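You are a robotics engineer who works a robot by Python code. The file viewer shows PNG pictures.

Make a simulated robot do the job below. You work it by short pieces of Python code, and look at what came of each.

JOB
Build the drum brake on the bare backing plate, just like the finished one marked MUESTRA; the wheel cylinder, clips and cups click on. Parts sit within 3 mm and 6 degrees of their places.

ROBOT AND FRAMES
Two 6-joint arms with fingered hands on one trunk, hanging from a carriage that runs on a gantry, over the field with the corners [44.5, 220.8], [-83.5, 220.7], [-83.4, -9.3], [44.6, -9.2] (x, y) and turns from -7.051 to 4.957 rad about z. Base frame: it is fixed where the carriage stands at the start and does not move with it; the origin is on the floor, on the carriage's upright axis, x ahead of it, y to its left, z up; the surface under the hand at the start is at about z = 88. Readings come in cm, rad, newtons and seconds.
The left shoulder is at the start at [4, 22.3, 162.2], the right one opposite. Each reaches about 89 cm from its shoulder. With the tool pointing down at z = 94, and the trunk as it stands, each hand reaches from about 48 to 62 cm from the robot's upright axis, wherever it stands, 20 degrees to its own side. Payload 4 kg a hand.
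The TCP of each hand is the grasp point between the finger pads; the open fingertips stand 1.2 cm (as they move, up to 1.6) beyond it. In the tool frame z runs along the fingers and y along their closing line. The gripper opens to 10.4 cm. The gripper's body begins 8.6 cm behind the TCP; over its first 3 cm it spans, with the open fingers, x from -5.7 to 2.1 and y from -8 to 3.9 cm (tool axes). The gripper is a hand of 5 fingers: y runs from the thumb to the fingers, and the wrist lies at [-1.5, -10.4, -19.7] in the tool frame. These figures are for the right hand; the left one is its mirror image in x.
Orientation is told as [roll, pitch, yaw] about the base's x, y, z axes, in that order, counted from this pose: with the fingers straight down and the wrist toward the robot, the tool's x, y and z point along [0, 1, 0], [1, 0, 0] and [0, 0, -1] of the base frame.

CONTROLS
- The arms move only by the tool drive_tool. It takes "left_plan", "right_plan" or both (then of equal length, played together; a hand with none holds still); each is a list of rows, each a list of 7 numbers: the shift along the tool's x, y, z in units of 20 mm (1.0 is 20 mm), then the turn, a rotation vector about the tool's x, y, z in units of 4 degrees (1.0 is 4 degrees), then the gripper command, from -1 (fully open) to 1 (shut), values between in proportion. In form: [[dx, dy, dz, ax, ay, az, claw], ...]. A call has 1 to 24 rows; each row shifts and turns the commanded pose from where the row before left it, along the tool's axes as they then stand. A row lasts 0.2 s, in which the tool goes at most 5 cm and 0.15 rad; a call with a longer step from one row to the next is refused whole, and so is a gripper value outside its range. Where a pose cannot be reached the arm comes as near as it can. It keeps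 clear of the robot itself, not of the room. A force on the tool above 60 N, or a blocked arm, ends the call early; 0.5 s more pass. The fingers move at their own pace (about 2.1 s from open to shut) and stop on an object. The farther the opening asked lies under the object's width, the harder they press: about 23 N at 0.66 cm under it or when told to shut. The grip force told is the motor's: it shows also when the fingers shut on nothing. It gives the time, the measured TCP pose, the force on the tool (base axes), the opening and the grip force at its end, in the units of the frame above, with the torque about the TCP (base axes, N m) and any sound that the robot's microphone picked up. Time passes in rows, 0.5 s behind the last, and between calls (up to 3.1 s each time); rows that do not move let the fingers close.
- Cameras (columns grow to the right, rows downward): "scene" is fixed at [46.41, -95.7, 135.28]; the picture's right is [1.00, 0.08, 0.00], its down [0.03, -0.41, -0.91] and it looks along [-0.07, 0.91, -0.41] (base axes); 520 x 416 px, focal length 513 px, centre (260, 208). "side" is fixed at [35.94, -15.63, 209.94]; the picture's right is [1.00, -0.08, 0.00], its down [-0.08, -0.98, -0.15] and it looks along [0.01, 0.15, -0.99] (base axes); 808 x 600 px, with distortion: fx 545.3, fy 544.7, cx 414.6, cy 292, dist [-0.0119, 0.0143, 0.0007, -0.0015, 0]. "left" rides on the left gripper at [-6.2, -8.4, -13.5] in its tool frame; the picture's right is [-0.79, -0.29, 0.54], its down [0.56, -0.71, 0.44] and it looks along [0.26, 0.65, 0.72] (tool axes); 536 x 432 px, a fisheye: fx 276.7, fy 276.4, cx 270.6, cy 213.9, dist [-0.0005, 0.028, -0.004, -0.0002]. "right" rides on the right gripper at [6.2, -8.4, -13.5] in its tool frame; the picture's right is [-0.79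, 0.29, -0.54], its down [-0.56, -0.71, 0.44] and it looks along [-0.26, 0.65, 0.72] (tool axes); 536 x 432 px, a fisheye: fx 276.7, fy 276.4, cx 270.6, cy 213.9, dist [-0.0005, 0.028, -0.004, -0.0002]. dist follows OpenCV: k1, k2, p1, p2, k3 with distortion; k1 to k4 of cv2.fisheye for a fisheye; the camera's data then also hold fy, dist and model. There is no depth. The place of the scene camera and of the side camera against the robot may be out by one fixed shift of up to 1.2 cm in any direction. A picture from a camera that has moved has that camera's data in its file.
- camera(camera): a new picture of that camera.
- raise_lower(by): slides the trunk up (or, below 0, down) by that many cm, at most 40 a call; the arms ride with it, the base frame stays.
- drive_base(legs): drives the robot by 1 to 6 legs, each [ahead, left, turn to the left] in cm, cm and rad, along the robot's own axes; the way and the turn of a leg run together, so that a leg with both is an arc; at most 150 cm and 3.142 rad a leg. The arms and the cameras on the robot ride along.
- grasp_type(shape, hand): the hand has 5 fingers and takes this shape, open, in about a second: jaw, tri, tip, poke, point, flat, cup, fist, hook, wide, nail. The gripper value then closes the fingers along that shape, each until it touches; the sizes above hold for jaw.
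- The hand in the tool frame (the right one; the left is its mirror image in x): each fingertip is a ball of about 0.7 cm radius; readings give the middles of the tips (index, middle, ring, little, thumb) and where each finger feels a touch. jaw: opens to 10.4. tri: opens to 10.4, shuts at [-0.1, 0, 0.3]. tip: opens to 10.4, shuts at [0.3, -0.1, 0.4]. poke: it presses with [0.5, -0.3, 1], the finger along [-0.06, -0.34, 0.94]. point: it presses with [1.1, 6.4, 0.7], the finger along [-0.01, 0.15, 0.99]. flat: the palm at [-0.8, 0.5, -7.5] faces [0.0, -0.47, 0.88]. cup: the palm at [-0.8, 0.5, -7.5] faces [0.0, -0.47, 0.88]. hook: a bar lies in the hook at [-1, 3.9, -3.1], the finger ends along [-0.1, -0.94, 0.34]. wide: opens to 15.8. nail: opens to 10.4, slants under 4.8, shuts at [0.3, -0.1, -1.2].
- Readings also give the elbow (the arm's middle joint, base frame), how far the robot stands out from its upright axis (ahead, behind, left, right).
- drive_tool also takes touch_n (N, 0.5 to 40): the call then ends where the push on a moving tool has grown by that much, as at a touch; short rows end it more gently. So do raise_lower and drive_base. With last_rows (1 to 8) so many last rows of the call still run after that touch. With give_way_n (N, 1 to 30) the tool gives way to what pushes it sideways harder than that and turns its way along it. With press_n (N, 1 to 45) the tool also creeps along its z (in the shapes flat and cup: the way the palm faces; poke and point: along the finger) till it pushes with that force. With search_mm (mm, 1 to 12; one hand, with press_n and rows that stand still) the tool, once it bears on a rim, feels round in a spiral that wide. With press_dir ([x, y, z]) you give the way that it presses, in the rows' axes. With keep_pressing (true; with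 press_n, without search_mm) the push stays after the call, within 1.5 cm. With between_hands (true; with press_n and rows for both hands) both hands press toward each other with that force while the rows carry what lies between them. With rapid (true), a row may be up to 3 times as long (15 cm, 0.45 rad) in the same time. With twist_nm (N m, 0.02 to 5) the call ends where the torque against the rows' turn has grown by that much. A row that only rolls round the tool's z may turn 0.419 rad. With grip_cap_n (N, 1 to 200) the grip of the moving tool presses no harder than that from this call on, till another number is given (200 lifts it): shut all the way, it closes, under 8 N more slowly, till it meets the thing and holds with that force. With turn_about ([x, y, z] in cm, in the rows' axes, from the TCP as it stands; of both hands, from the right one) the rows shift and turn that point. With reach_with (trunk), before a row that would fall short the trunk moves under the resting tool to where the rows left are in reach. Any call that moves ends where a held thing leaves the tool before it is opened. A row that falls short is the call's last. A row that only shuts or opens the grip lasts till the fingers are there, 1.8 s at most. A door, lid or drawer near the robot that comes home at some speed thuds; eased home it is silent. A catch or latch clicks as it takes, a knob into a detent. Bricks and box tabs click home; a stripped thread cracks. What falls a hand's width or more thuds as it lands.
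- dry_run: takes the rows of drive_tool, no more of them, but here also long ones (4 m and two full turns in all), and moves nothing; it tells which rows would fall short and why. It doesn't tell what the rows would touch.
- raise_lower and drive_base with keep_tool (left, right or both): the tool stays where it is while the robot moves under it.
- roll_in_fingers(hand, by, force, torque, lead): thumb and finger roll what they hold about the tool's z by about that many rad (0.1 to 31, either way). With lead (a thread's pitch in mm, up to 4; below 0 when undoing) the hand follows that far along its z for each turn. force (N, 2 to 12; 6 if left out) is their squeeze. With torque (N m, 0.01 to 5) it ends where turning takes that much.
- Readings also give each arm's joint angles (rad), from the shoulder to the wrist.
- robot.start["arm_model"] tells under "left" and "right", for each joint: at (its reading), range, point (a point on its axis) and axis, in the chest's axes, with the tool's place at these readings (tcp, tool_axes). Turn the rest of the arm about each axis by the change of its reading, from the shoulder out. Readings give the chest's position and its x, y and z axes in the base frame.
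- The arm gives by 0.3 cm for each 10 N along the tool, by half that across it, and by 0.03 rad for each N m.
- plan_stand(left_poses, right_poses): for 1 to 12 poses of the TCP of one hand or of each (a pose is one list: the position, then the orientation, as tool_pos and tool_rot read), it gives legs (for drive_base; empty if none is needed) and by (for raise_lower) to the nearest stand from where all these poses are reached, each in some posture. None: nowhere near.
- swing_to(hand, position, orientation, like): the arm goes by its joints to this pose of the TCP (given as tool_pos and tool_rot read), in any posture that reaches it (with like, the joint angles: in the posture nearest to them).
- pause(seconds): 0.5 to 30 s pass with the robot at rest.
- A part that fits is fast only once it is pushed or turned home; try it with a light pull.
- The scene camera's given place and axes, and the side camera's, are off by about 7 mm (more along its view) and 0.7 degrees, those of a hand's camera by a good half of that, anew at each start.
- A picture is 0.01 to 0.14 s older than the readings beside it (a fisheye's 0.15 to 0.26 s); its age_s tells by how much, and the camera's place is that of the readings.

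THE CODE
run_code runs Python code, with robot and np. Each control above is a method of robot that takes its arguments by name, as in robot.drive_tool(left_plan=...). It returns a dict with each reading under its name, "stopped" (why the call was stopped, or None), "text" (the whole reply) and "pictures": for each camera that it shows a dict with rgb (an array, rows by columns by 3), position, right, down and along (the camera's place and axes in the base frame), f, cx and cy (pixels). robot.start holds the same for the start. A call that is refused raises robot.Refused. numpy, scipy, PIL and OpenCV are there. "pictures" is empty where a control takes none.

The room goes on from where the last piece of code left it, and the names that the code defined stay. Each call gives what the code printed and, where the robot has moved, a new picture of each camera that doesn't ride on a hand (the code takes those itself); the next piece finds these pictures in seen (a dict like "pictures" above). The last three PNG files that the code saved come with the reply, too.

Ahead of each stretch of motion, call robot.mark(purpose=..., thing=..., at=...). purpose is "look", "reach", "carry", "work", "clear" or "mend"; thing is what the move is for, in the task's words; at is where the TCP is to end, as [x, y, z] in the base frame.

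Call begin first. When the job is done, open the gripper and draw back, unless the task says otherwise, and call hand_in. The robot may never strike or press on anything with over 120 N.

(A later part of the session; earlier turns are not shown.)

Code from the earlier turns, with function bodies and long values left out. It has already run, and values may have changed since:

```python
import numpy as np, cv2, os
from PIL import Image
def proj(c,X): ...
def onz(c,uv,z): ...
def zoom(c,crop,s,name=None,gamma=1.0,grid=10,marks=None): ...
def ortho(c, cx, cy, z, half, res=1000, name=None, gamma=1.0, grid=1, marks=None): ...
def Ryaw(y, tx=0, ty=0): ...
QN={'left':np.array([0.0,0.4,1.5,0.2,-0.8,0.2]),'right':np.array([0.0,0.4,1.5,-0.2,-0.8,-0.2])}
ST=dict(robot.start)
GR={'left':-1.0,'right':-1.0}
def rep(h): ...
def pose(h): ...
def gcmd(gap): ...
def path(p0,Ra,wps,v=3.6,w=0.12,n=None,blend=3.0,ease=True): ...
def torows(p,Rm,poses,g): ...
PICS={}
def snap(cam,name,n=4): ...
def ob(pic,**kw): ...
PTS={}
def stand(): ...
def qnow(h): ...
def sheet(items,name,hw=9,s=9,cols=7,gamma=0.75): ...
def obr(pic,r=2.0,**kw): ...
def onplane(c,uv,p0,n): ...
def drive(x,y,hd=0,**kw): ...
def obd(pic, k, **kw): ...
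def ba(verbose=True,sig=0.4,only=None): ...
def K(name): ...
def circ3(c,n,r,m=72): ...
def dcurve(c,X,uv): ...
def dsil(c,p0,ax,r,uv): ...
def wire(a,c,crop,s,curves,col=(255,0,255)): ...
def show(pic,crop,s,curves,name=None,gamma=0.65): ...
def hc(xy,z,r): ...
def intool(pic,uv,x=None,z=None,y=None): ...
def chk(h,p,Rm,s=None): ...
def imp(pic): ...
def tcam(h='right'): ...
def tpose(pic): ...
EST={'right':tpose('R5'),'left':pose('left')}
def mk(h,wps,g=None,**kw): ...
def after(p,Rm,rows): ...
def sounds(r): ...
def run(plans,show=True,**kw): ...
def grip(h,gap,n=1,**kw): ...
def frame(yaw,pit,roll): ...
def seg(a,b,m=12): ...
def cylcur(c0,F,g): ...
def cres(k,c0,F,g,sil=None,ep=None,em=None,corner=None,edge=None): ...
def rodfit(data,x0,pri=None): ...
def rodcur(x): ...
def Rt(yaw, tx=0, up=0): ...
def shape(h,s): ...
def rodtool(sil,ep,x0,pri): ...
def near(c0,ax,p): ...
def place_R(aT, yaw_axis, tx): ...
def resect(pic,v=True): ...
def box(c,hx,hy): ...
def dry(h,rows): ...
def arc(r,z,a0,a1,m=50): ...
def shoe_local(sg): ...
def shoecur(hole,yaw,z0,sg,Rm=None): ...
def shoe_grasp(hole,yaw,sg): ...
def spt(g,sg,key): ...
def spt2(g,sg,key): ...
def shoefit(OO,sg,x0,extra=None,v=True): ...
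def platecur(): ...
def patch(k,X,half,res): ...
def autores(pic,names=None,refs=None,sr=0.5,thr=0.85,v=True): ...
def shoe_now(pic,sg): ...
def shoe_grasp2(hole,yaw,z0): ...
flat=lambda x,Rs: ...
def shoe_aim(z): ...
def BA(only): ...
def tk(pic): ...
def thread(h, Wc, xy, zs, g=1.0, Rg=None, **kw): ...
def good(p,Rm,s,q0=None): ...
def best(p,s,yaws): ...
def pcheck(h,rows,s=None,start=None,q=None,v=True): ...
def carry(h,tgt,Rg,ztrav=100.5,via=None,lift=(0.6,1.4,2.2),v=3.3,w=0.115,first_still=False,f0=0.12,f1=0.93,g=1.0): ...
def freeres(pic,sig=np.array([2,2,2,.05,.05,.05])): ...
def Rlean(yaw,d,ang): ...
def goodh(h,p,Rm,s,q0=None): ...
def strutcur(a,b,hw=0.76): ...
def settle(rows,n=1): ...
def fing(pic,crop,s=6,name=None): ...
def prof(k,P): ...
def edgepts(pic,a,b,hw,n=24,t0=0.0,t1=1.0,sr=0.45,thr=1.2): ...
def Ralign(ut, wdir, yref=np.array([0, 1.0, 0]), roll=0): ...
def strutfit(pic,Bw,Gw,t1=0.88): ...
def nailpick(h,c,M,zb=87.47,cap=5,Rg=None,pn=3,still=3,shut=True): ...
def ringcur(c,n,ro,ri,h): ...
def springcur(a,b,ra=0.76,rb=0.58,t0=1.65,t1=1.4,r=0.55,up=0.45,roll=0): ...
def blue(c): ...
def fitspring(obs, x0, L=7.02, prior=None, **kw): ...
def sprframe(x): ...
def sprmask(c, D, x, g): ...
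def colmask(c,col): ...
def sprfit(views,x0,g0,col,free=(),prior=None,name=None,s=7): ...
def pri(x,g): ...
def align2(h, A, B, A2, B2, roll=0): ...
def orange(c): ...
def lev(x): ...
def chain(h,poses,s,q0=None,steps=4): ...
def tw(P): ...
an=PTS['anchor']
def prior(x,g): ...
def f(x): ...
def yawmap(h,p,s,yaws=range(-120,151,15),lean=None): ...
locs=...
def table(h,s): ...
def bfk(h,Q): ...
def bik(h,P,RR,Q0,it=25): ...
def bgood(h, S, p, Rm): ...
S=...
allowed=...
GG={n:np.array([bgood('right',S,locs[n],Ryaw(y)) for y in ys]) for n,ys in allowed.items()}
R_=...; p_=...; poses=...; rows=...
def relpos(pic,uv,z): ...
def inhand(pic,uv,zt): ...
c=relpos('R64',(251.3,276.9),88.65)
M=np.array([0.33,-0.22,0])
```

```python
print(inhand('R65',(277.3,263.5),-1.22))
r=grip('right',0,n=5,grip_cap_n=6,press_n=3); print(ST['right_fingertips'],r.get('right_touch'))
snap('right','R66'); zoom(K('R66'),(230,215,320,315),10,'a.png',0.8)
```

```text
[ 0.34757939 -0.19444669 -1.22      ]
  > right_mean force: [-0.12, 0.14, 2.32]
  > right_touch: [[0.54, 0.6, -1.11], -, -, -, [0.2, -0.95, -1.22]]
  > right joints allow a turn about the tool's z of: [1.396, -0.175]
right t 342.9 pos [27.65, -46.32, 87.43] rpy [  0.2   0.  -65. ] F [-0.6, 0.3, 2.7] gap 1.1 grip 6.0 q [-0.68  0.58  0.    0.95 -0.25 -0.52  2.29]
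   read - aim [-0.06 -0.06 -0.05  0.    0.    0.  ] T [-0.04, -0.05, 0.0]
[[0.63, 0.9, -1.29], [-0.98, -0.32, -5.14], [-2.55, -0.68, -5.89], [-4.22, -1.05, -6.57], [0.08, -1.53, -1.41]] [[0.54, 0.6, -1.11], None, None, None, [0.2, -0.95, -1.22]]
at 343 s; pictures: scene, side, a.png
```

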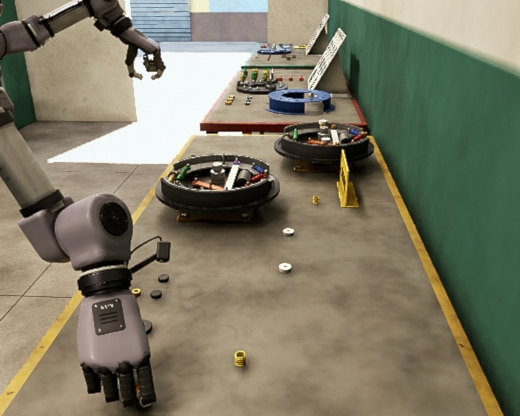

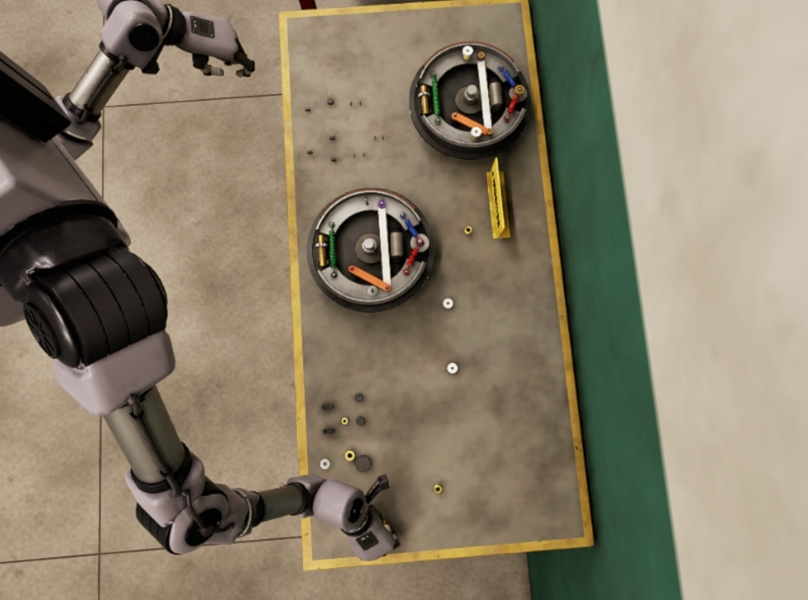

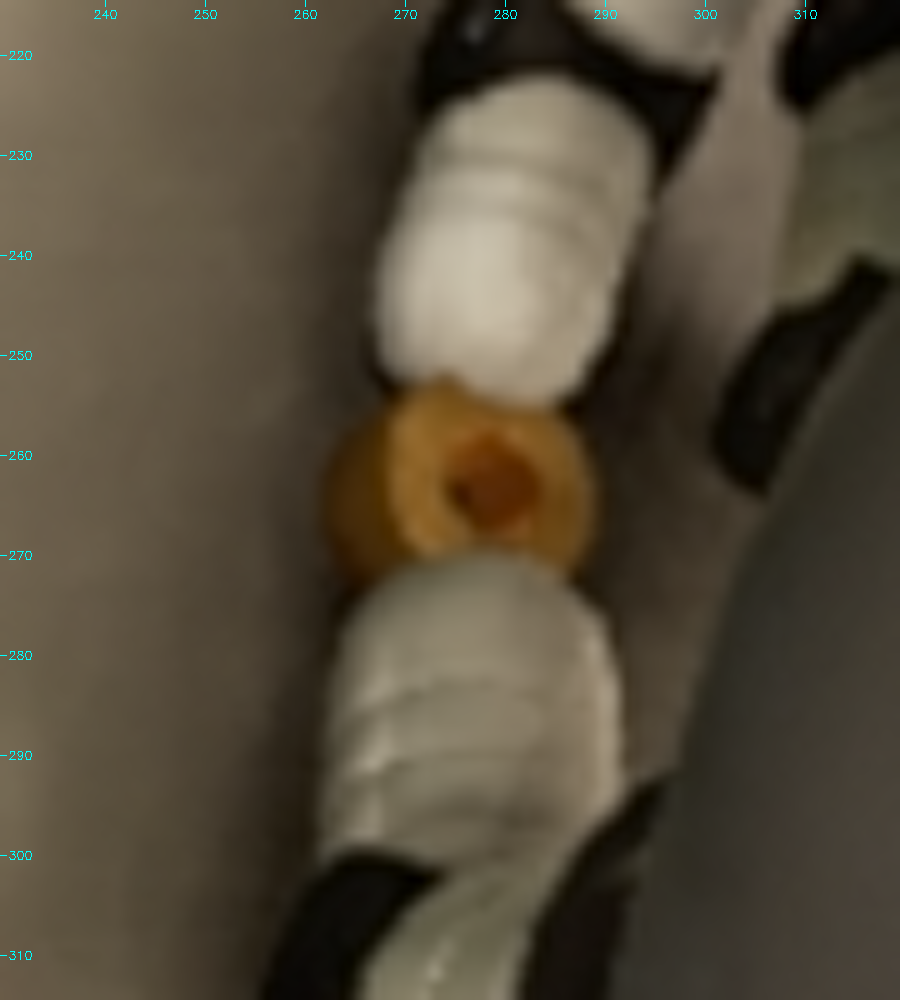

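```python
Wt=inhand('R66',(278.7,262.6),-1.26); print(Wt)
Wb=Wt+[0,0,0.72]
ds=PTS['dk_strut']; Rg=Rlean(24,37,3); tg=np.r_[ds[:2],97.45]-Rg@Wb
robot.mark(purpose='carry',thing='small clip',at=[float(tg[0]),float(tg[1]),95.9])
EST['right']=pose('right')
p_=EST['right'][0]
rows=settle(carry('right',tg,Rg,ztrav=100.3,via=[((p_[0]+0.5,p_[1]+5,95),0.08),((31,-14,100.3),0.65)],v=3.8,w=0.12,f1=0.98),2)
if pcheck('right',rows) and dry('right',rows):
    r=run({'right':rows}); print(r.get('right_touch'))
    snap('right','R67'); snap('side','S71'); snap('scene','C72')
    k=K('R67'); zoom(k,(0,0,536,432),2,'a.png',0.7,grid=20)
    nm=['pinL','pinR','rd_top','dk_top','dk_strut','post','rd_strut','spindle','anchor']
    sheet([('R67',n,proj(k,PTS[n])[0]) for n in nm],'sh.png',cols=9)
    zoom(k,(230,215,320,315),10,'b.png',0.8)
```

```text
[ 0.30017072 -0.11639397 -1.26      ]
ik ok True n 22 min margin 0.14  min q2 0.02  min|q5| 0.53  min elbow 0.99  max step 0.22
  > right_mean force: [0.11, -0.36, -0.06]
  > right_touch: [[0.52, 0.42, -1.21], -, -, -, [0.22, -0.96, -1.33]]
  > right joints allow a turn about the tool's z of: [1.047, -2.443]
right t 347.4 pos [33.15, 3.43, 96.97] rpy [-0.6  3.2 24. ] F [-0.6, -0.5, 0.6] gap 0.9 grip 5.7 q [-0.44  0.02  0.    1.85 -0.13 -0.83  0.26]
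   read - aim [ 0.19  0.19  0.06 -0.05  0.23  0.02] T [-0.01, 0.04, -0.01]
[[0.52, 0.42, -1.21], None, None, None, [0.22, -0.96, -1.33]]
at 347 s; pictures: scene, side, a.png, sh.png, b.png
```

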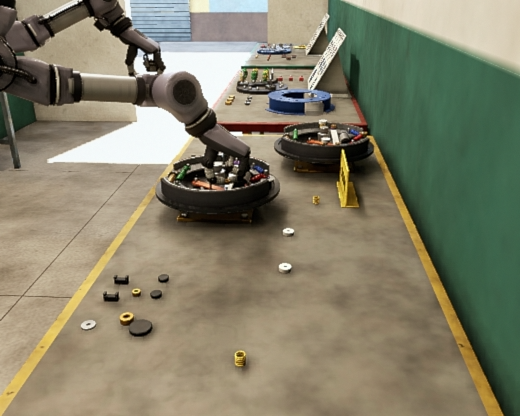

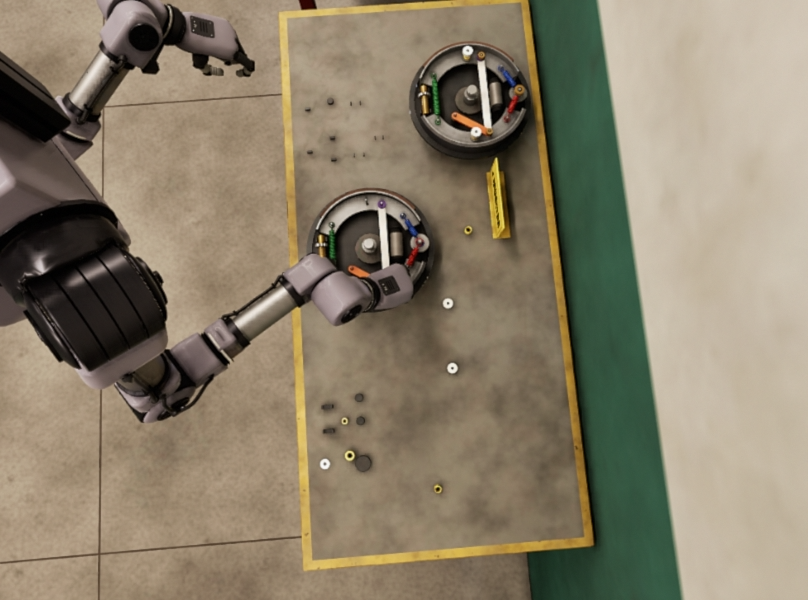

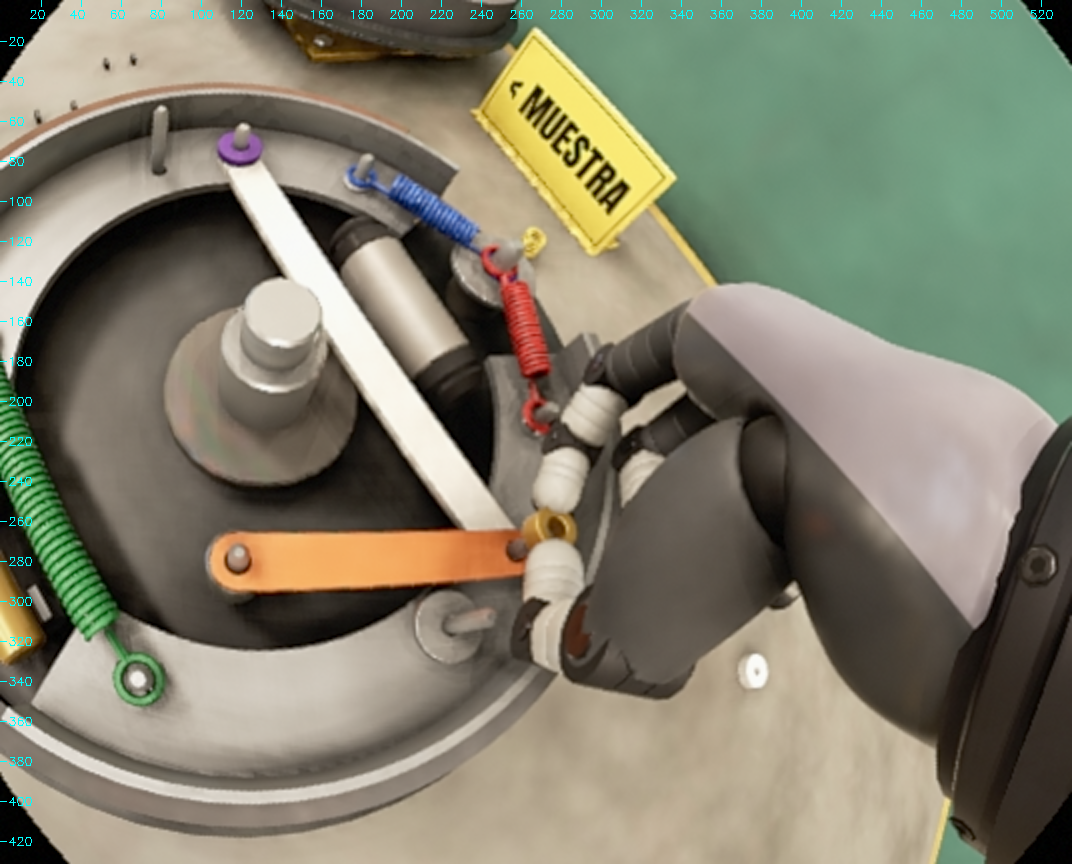

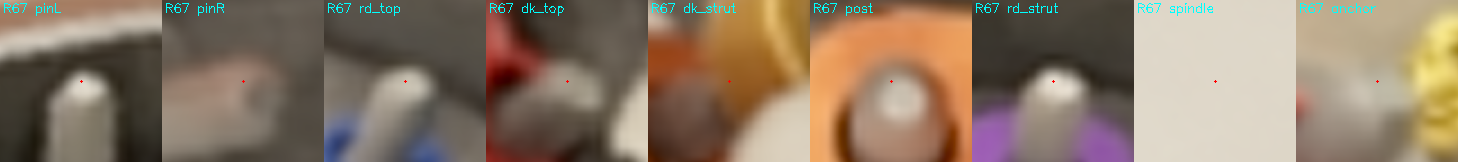

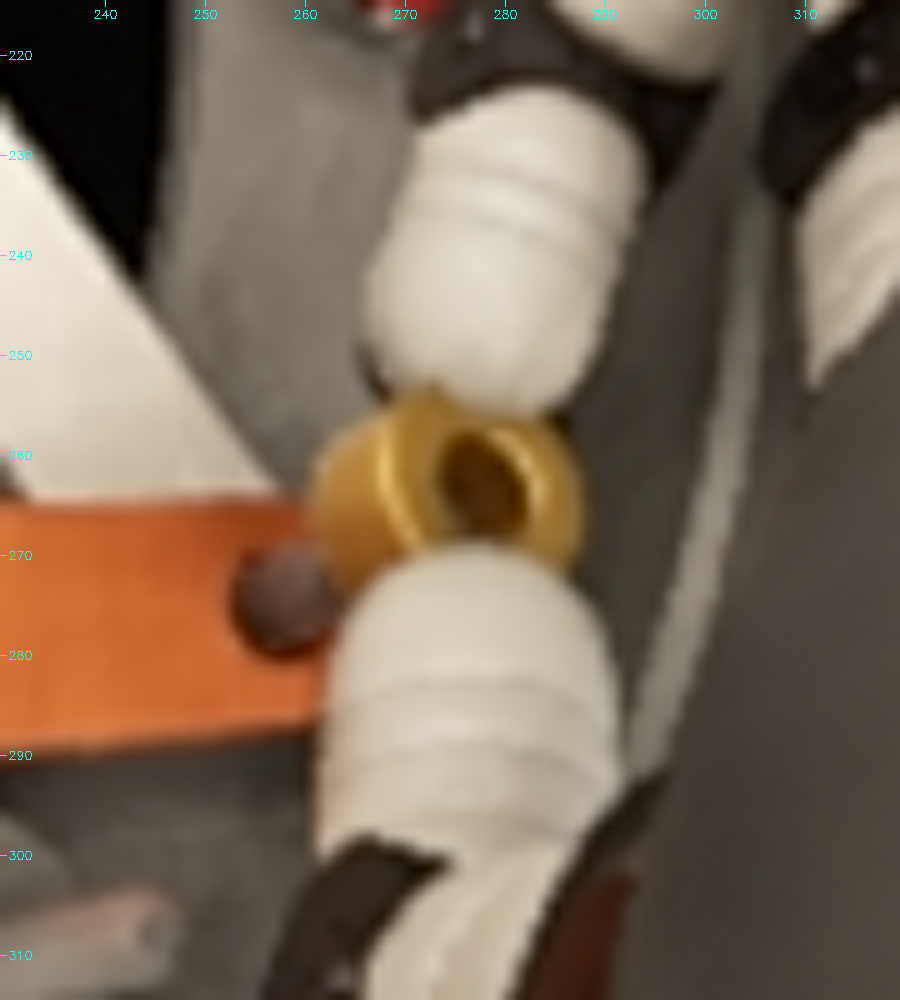

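```python
obd('R67',k,pinL=(3,3),pinR=(17,14),rd_top=(7,3),dk_top=(10,8),post=(9,20),rd_strut=(7,2)); ob('R67',spindle=(140.8,155.8),dk_low=(68.3,339.3))
resect('R67'); kR=K('R67'); EST['right']=tpose('R67'); p_,R_=EST['right']; print(p_,pose('right')[0])
print('pin base',onz(kR,np.array([257.7,274.7]),95.9))
Wt=inhand('R67',(277.7,263.0),-1.22); Wb=Wt+[0,0,0.72]; print(Wt,p_+R_@Wt,p_+R_@Wb)
cur=ringcur(p_+R_@Wb,-R_[:,2],0.71,0.31,0.72)+[hc(ds,95.9,0.28),hc(ds,96.72,0.17),hc(PTS['spindle'],98.35,1.08)]
show('R67',(230,235,310,295),12,cur,'a.png',gamma=0.8)
show('C72',(205,165,250,195),20,[cur[0],cur[2],cur[5],hc(PTS['pinR'],97.97,0.15),hc(PTS['dk_top'],96.62,0.17)],'b.png',gamma=0.7)
show('R67',(110,125,170,185),12,cur,'c.png',gamma=0.8)
```

```text
R67 [-0.08 -0.09  0.06] [-0.04 -0.02  0.03] {'spindle': 0.8, 'pinL': 0.2, 'pinR': 0.4, 'post': 0.2, 'dk_low': 0.3, 'dk_top': 0.2, 'rd_top': 0.2, 'rd_strut': 0.5}
[33.08668942  3.30118751 96.91208993] [33.15  3.43 96.97]
pin base [32.69161366  3.46917033 95.9       ]
[ 0.33346364 -0.15023971 -1.22      ] [32.87041566  3.58626724 98.13443407] [32.83744036  3.56220544 97.41559218]
at 347 s; pictures: a.png, b.png, c.png
```

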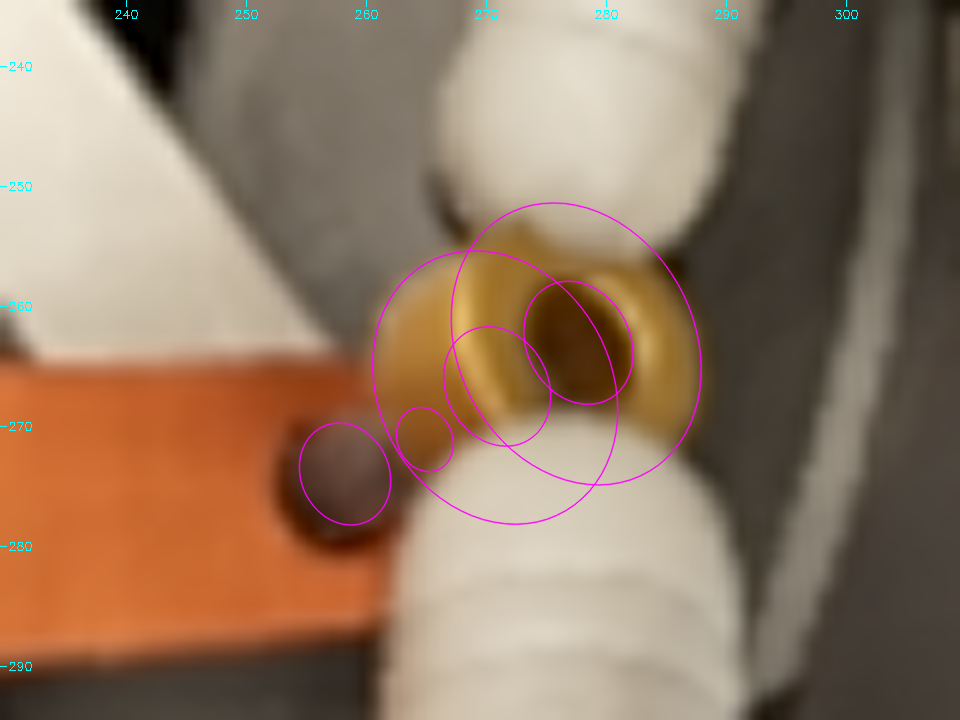

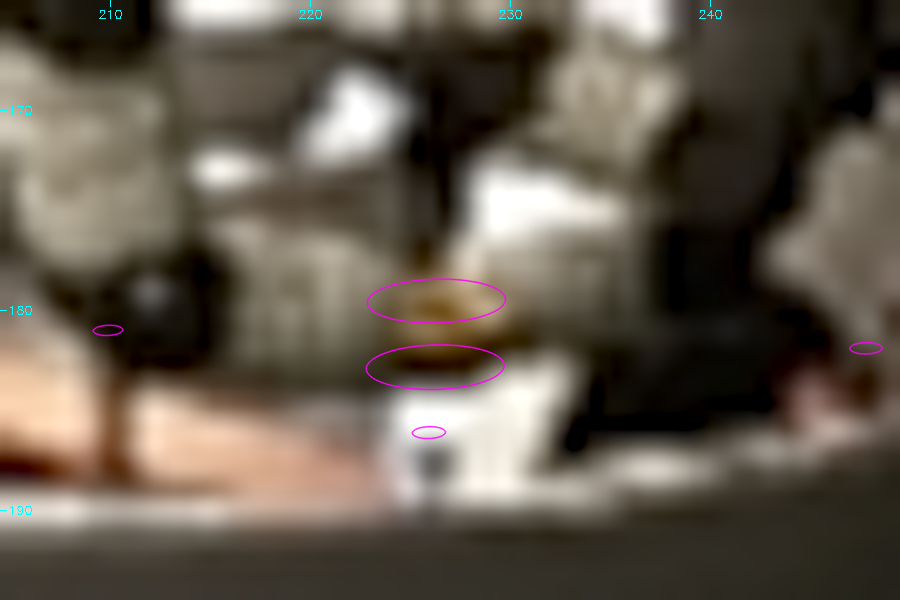

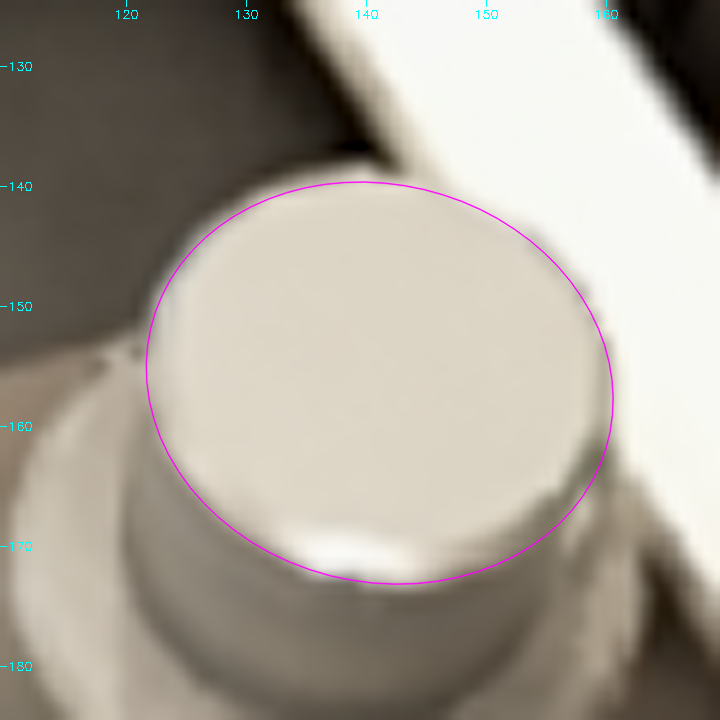

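```python
r=thread('right',Wb,[32.745,3.48],[97.2,96.98,96.82,96.68,96.54,96.4,96.28,96.28],touch_n=2.5); print(r.get('right_touch'))
snap('right','R68'); snap('scene','C73')
zoom(K('R68'),(230,235,310,315),11,'a.png',0.8); zoom(K('C73'),(205,165,250,195),20,'b.png',0.7)
```

```text
> right_touch: [[0.46, 0.45, -1.07], -, -, -, [0.16, -0.86, -1.34]]
  > right joints allow a turn about the tool's z of: [1.222, -2.443]
right t 349.3 pos [33.05, 3.22, 95.66] rpy [-0.6  3.2 23.9] F [-0.7, -0.9, 0.8] gap 0.9 grip 5.6 q [-0.44  0.02  0.    1.81 -0.14 -0.8   0.27]
   read - aim [ 0.06  0.   -0.12  0.07  0.    0.06] T [0.02, -0.02, -0.01]
[[0.46, 0.45, -1.07], None, None, None, [0.16, -0.86, -1.34]]
at 349 s; pictures: scene, side, a.png, b.png
```

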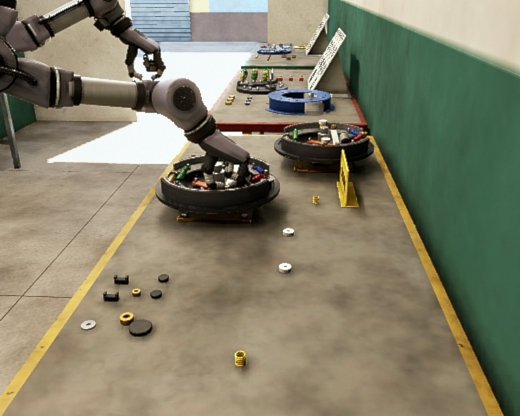

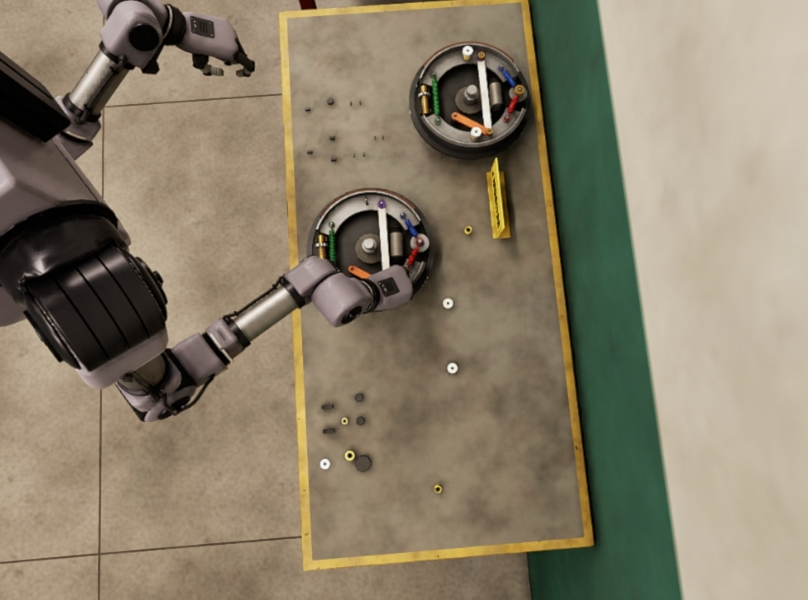

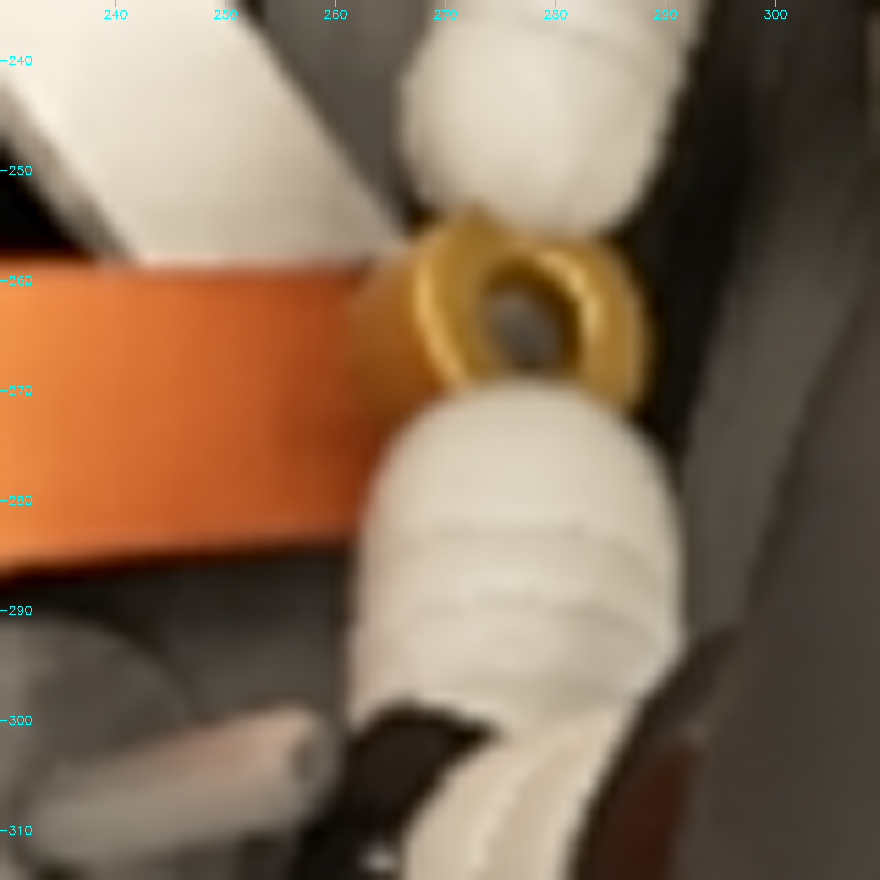

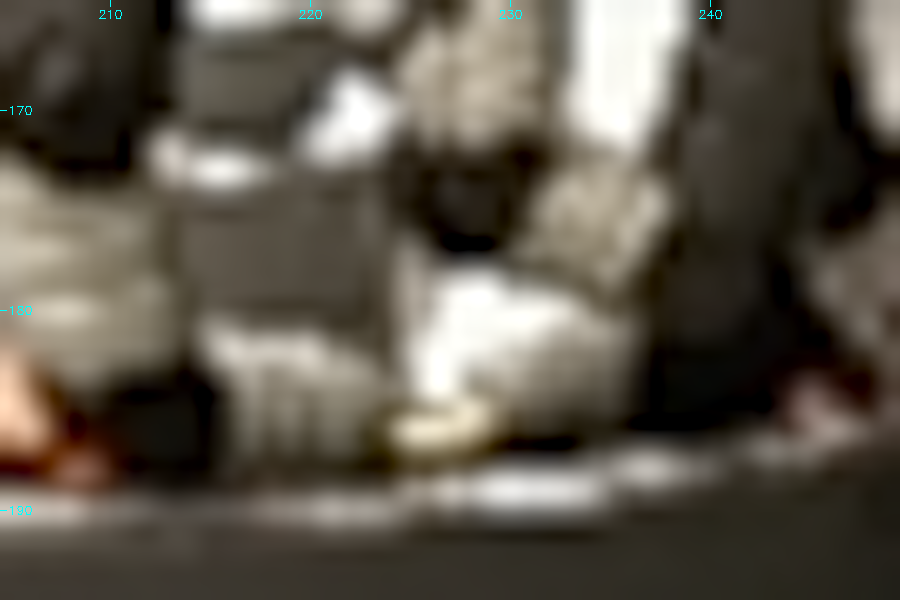

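```python
robot.mark(purpose='work',thing='small clip',at=[33.0,3.2,95.4])
r=thread('right',Wb,[32.745,3.48],[96.18,96.08,95.98,95.88,95.8,95.8],touch_n=6,grip_cap_n=10); print(r.get('right_touch'))
snap('right','R69'); zoom(K('R69'),(230,235,310,315),11,'a.png',0.8); print(r['text'][:1200])
```

```text
STOPPED: stopped in row 6 (right hand): the force on the tool changed by as much as was asked; the commanded pose now lies on the row's line, as far along as the tool got
  > right_touch: [[0.37, 0.39, -0.93], -, -, -, [0.17, -0.89, -1.32]]
  > right joints allow a turn about the tool's z of: [2.443, -2.443]
  > heard: snap
  > stopped in row 6 (right hand): the force on the tool changed by as much as was asked; the commanded pose now lies on the row's line, as far along as the tool got
right t 351.1 pos [33.22, 3.28, 95.42] rpy [-0.6  3.  23.8] F [-0.8, 0.3, 2.2] gap 0.83 grip 10.4 q [-0.44  0.02  0.    1.8  -0.14 -0.79  0.27]
   read - aim [ 0.23  0.06  0.12  0.14 -0.16 -0.06] T [0.04, -0.04, 0.01]
[[0.37, 0.39, -0.93], None, None, None, [0.17, -0.89, -1.32]]
time_s: 351.1
left_tool_pos: [5.91, 45.9, 110.91]
left_tool_rot: [0.002, 0.001, 0.047]
left_wrist_force: [-0.5, -0.5, 0.6]
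left_ft_torque: [0.01, 0.04, 0.05]
left_finger_gap: 2.4
left_grasp_force: 0.2
left_shape: nail
left_fingertips: [[-0.78, 1.89, -1.15], [0.95, -0.41, -4.7], [2.62, -0.71, -5.55], [4.17, -0.87, -6.17], [-0.03, -1.98, -1.29]]
left_joint angles: [-0.354, -0.045, 0.0, 2.328, 0.297, -1.426, -0.545]
left_elbow: [-25.56, 24.14, 123.02]
right_tool_pos: [33.22, 3.28, 95.42]
right_tool_rot: [-0.011, 0.052, 0.415]
right_wrist_force: [-0.8, 0.3, 2.2]
right_ft_torque: [0.04, -0.04, 0.01]
right_finger_gap: 0.83
right_grasp_force: 10.4
right_shape: nail
right_fingertips: [[0.72, 0.89, -1.17], [-1.0, -0.24, -5.69], [-2.73, -0.51, -6.64], [-4.29, -0.69, -7.06], [0.04, -1.44, -1.4]]
right_touch: [[0.37, 0.39, -0.93], -, -, -, [0.17, -0.89, -1.32]]
right_joint angles: [-0.436, 0.024, 0.0, 1.799, -0.141, -0.789, 0.271]
right_elbow: [-3.14, -13.61, 124.02]
right joints allow a turn about the tool's z of: [2.443, -2.443]
trunk travel left (down, up): [-73.8, 6.2]
robot x, y, heading: [-9.56, 10.01, 0.605]
stands out: [38.5, 13.6, 32.1, 36.2]
chest position: [-9.72, 9.94, 156.45]
ches
at 351 s; pictures: scene, side, a.png
```

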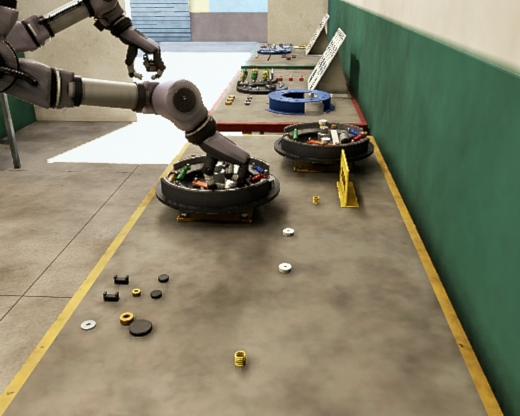

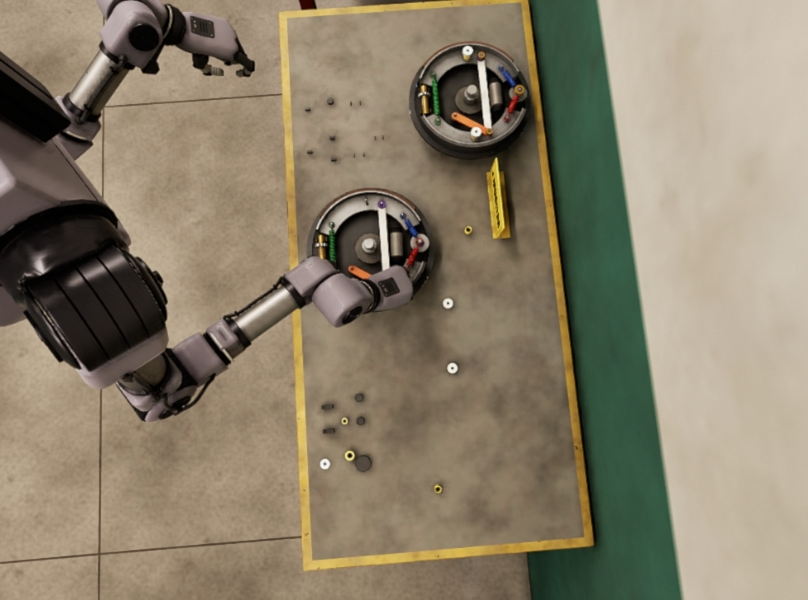

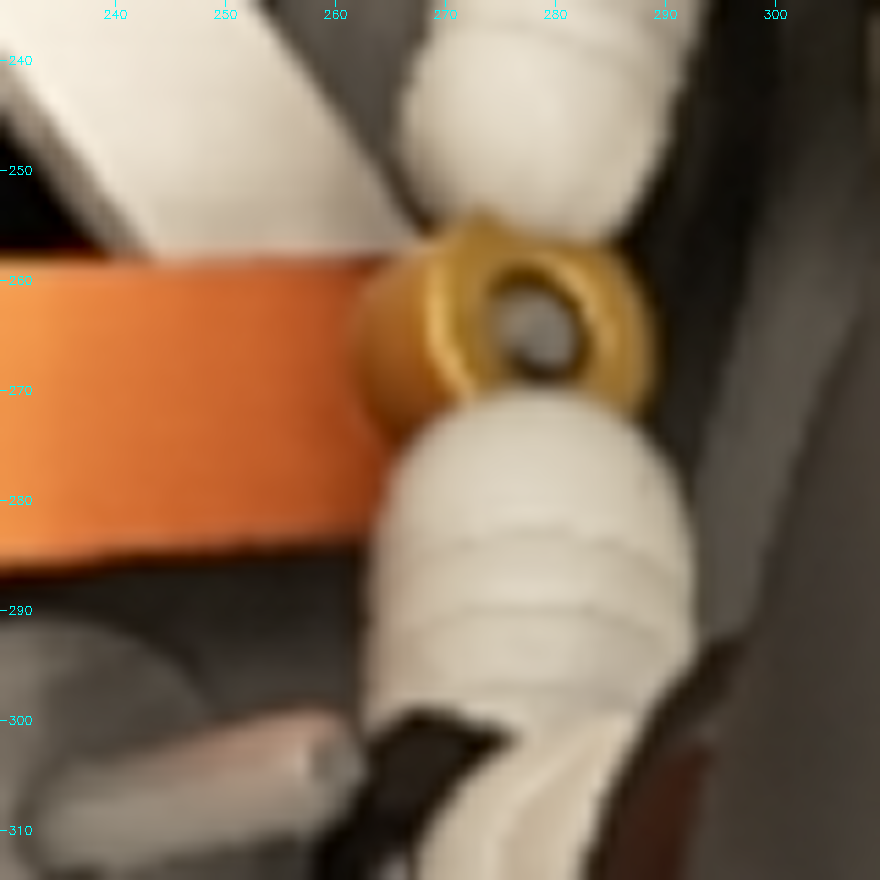

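```python
robot.mark(purpose='clear',thing='small clip',at=[33.2,3.3,100.0])
r=grip('right',1.9,n=2); print(r.get('right_touch'))
EST['right']=(pose('right')[0],EST['right'][1]); p_,R_=EST['right']
cC=np.array([21.88,-31.45,88.87])
for y in (30,40,50,60,70,-105,-120): print(y,[round(goodh('right',np.r_[cC[:2],z],Ryaw(y),stand(),qnow('right') if y>0 else QN['right']),2) for z in (87.5,90,95)],round(goodh('right',np.r_[an[:2],96],Ryaw(y),stand(),qnow('right')),2))
```

```text
> right_mean force: [-0.34, 0.29, 1.46]
  > right_touch: [-, -, -, -, [-0.8, -4.32, -1.33]]
  > right joints allow a turn about the tool's z of: [2.443, -2.443]
right t 352.4 pos [33.16, 3.38, 95.45] rpy [-0.6  3.3 23.8] F [0.5, 1.2, 1.8] gap 2.03 grip 0.1 q [-0.43  0.02  0.    1.8  -0.14 -0.79  0.27]
   read - aim [-0.06  0.1   0.03 -0.12  0.26 -0.  ] T [-0.04, 0.01, -0.07]
[None, None, None, None, [-0.8, -4.32, -1.33]]
30 [np.float64(0.22), np.float64(0.14), -1] 0.2
40 [np.float64(0.33), np.float64(0.22), -1] 0.25
50 [np.float64(0.14), np.float64(0.0), np.float64(0.03)] 0.3
60 [np.float64(0.29), np.float64(0.17), np.float64(0.07)] 0.36
70 [np.float64(0.43), np.float64(0.31), np.float64(0.11)] 0.4
-105 [np.float64(0.42), np.float64(0.39), np.float64(0.32)] 0.08
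-120 [np.float64(0.26), np.float64(0.22), np.float64(0.12)] 0.11
at 352 s; pictures: scene, side
```

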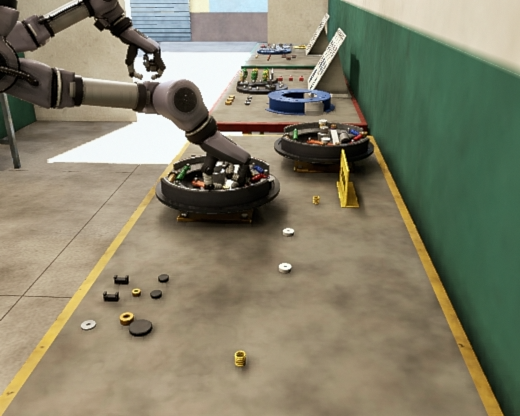

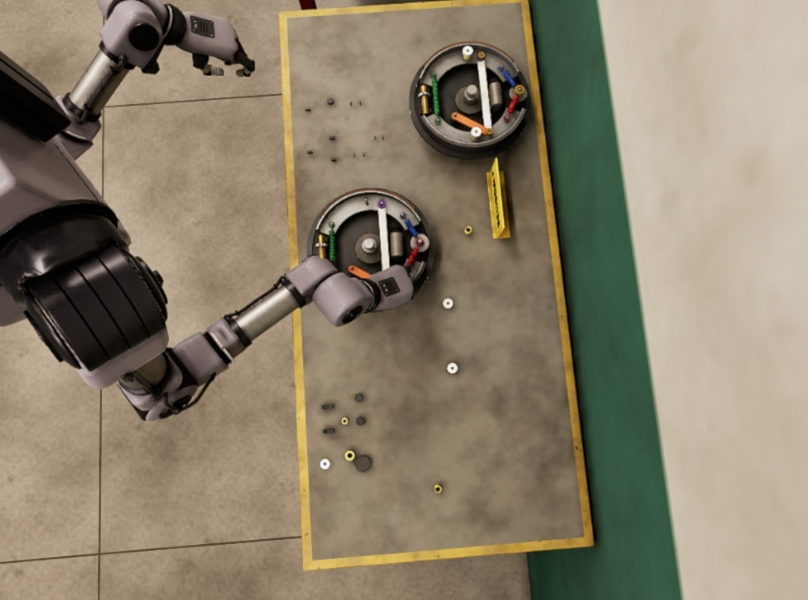

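```python
cY=np.array([40.24,-39.73,89.47]); Rg=Ryaw(-55); tg=np.r_[cY[:2],90.6]-Rg@M
rows1=torows(p_,R_,[(p_+[0,0,z],R_) for z in (0.7,1.9,3.3)],GR['right'])
p1=p_+[0,0,3.3]
poses=path(p1,R_,[(np.array([33.5,1.5,101.0]),Ryaw(20)),(np.array([37,-16,99.5]),Ryaw(-15)),(np.r_[tg[:2]+[-0.3,2.5],94.5],Ryaw(-52)),(tg,Rg)],v=3.8,w=0.12,blend=3)
g=np.interp(np.arange(len(poses)),[2,9],[GR['right'],gcmd(2.9)])
rows=settle(rows1+torows(p1,R_,poses,g),2)
robot.mark(purpose='reach',thing='yellow hold-down spring',at=[float(tg[0]),float(tg[1]),87.5])
if pcheck('right',rows) and dry('right',rows):
    r=run({'right':rows}); snap('right','R70'); print(ST['right_fingertips'])
    show('R70',(200,210,330,330),8,ringcur(np.r_[cY[:2],87.95],[0,0,1],0.85,0.55,1.52),'a.png',gamma=0.8)
    snap('side','S72',8); ortho(K('S72'),32,5,96.2,5,800,'b.png',0.7)
```

```text
ik ok True n 20 min margin 0.40  min q2 0.03  min|q5| 0.66  min elbow 1.07  max step 0.21
  > right_mean force: [0.22, -0.19, -0.11]
  > right joints allow a turn about the tool's z of: [1.222, -0.524]
right t 356.6 pos [40.03, -40.19, 90.69] rpy [ -0.3   0.2 -54.9] F [0.3, 0.0, 0.3] gap 2.86 grip 0.0 q [-0.52  0.67  0.    1.07 -0.07 -0.66  1.92]
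   read - aim [-0.07 -0.09  0.09 -0.02  0.33  0.11] T [0.02, 0.03, 0.01]
[[0.79, 2.1, -1.2], [-0.96, -0.44, -4.8], [-2.56, -0.69, -5.51], [-4.16, -0.87, -6.23], [0.01, -2.12, -1.26]]
at 357 s; pictures: scene, side, a.png, b.png
```

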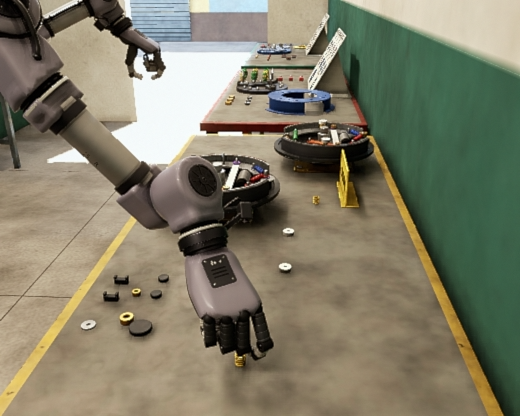

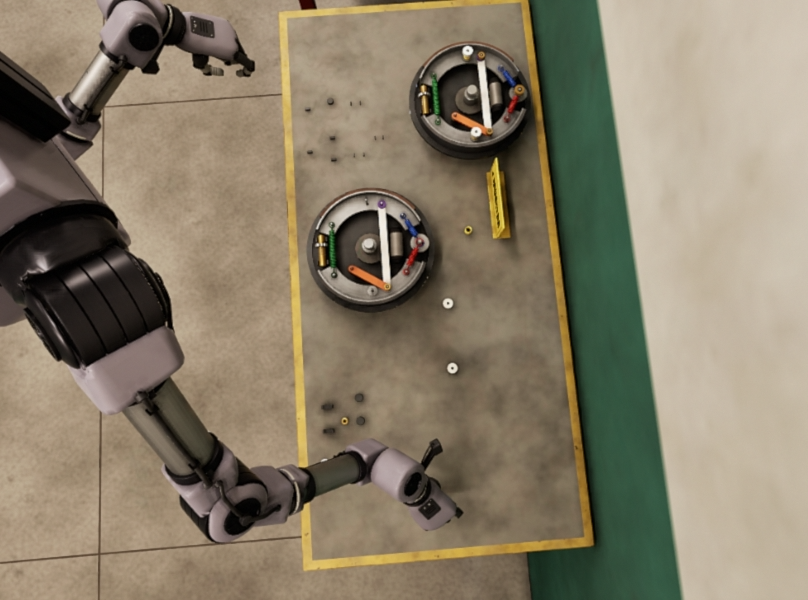

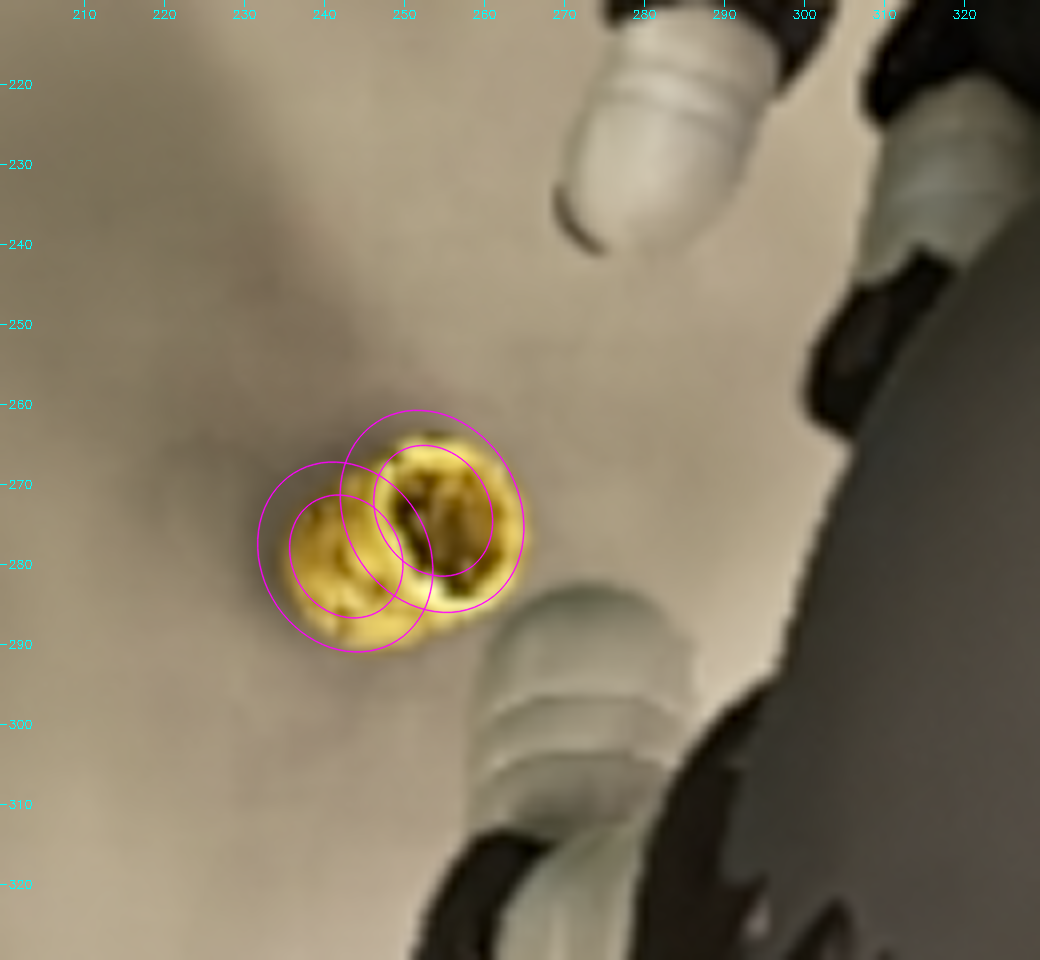

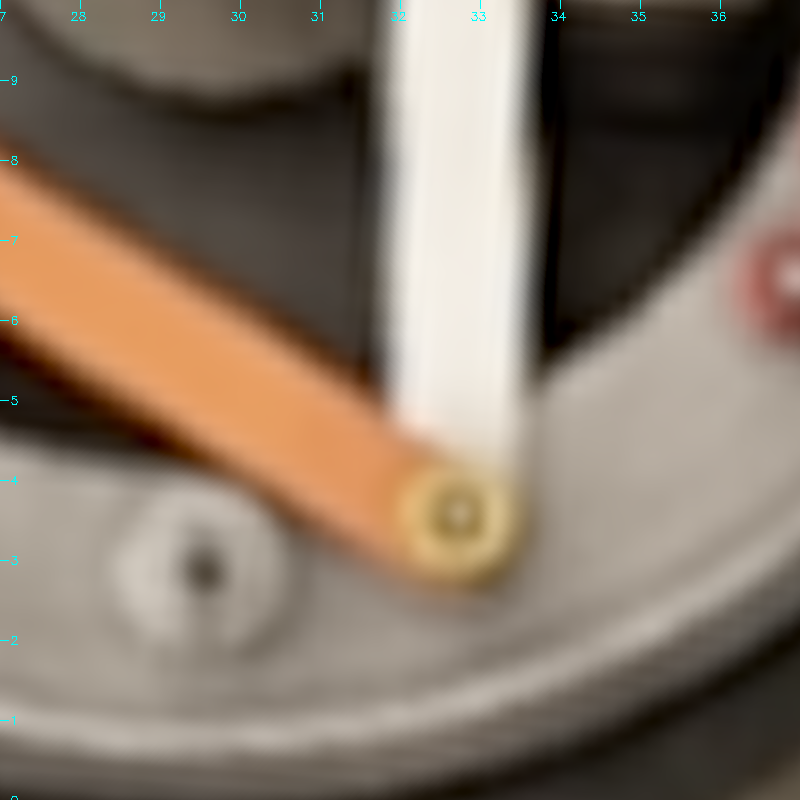

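```python
c=relpos('R70',(255.3,275.8),89.42); print(c,tpose('R70')[0],EST['right'][0])
p_,R_=EST['right']; tg=np.r_[c[:2],0]-R_@M; tg[2]=87.75
rows=settle(torows(p_,R_,[(np.r_[tg[:2],z],R_) for z in (90.1,89.2,88.4,87.95,87.75)],GR['right']),2)
r=run({'right':rows},touch_n=3); print(r.get('right_touch'))
snap('right','R71'); zoom(K('R71'),(230,215,320,315),10,'a.png',0.8)
```

```text
[ 40.22719385 -39.71678188  89.27540108] [ 39.91193661 -40.15978993  90.74459892] [ 40.09586664 -40.09949367  90.6       ]
  > right_mean force: [-0.01, 0.24, -0.05]
  > right joints allow a turn about the tool's z of: [1.047, -0.349]
right t 358.4 pos [40.06, -40.09, 87.76] rpy [ -0.2   0.2 -54.8] F [1.0, -0.6, 0.7] gap 2.86 grip 0.0 q [-0.4   0.6   0.    0.88 -0.14 -0.56  1.9 ]
   read - aim [-0.02 -0.    0.01  0.06  0.32  0.17] T [-0.04, -0.01, -0.01]
None
at 358 s; pictures: scene, side, a.png
```

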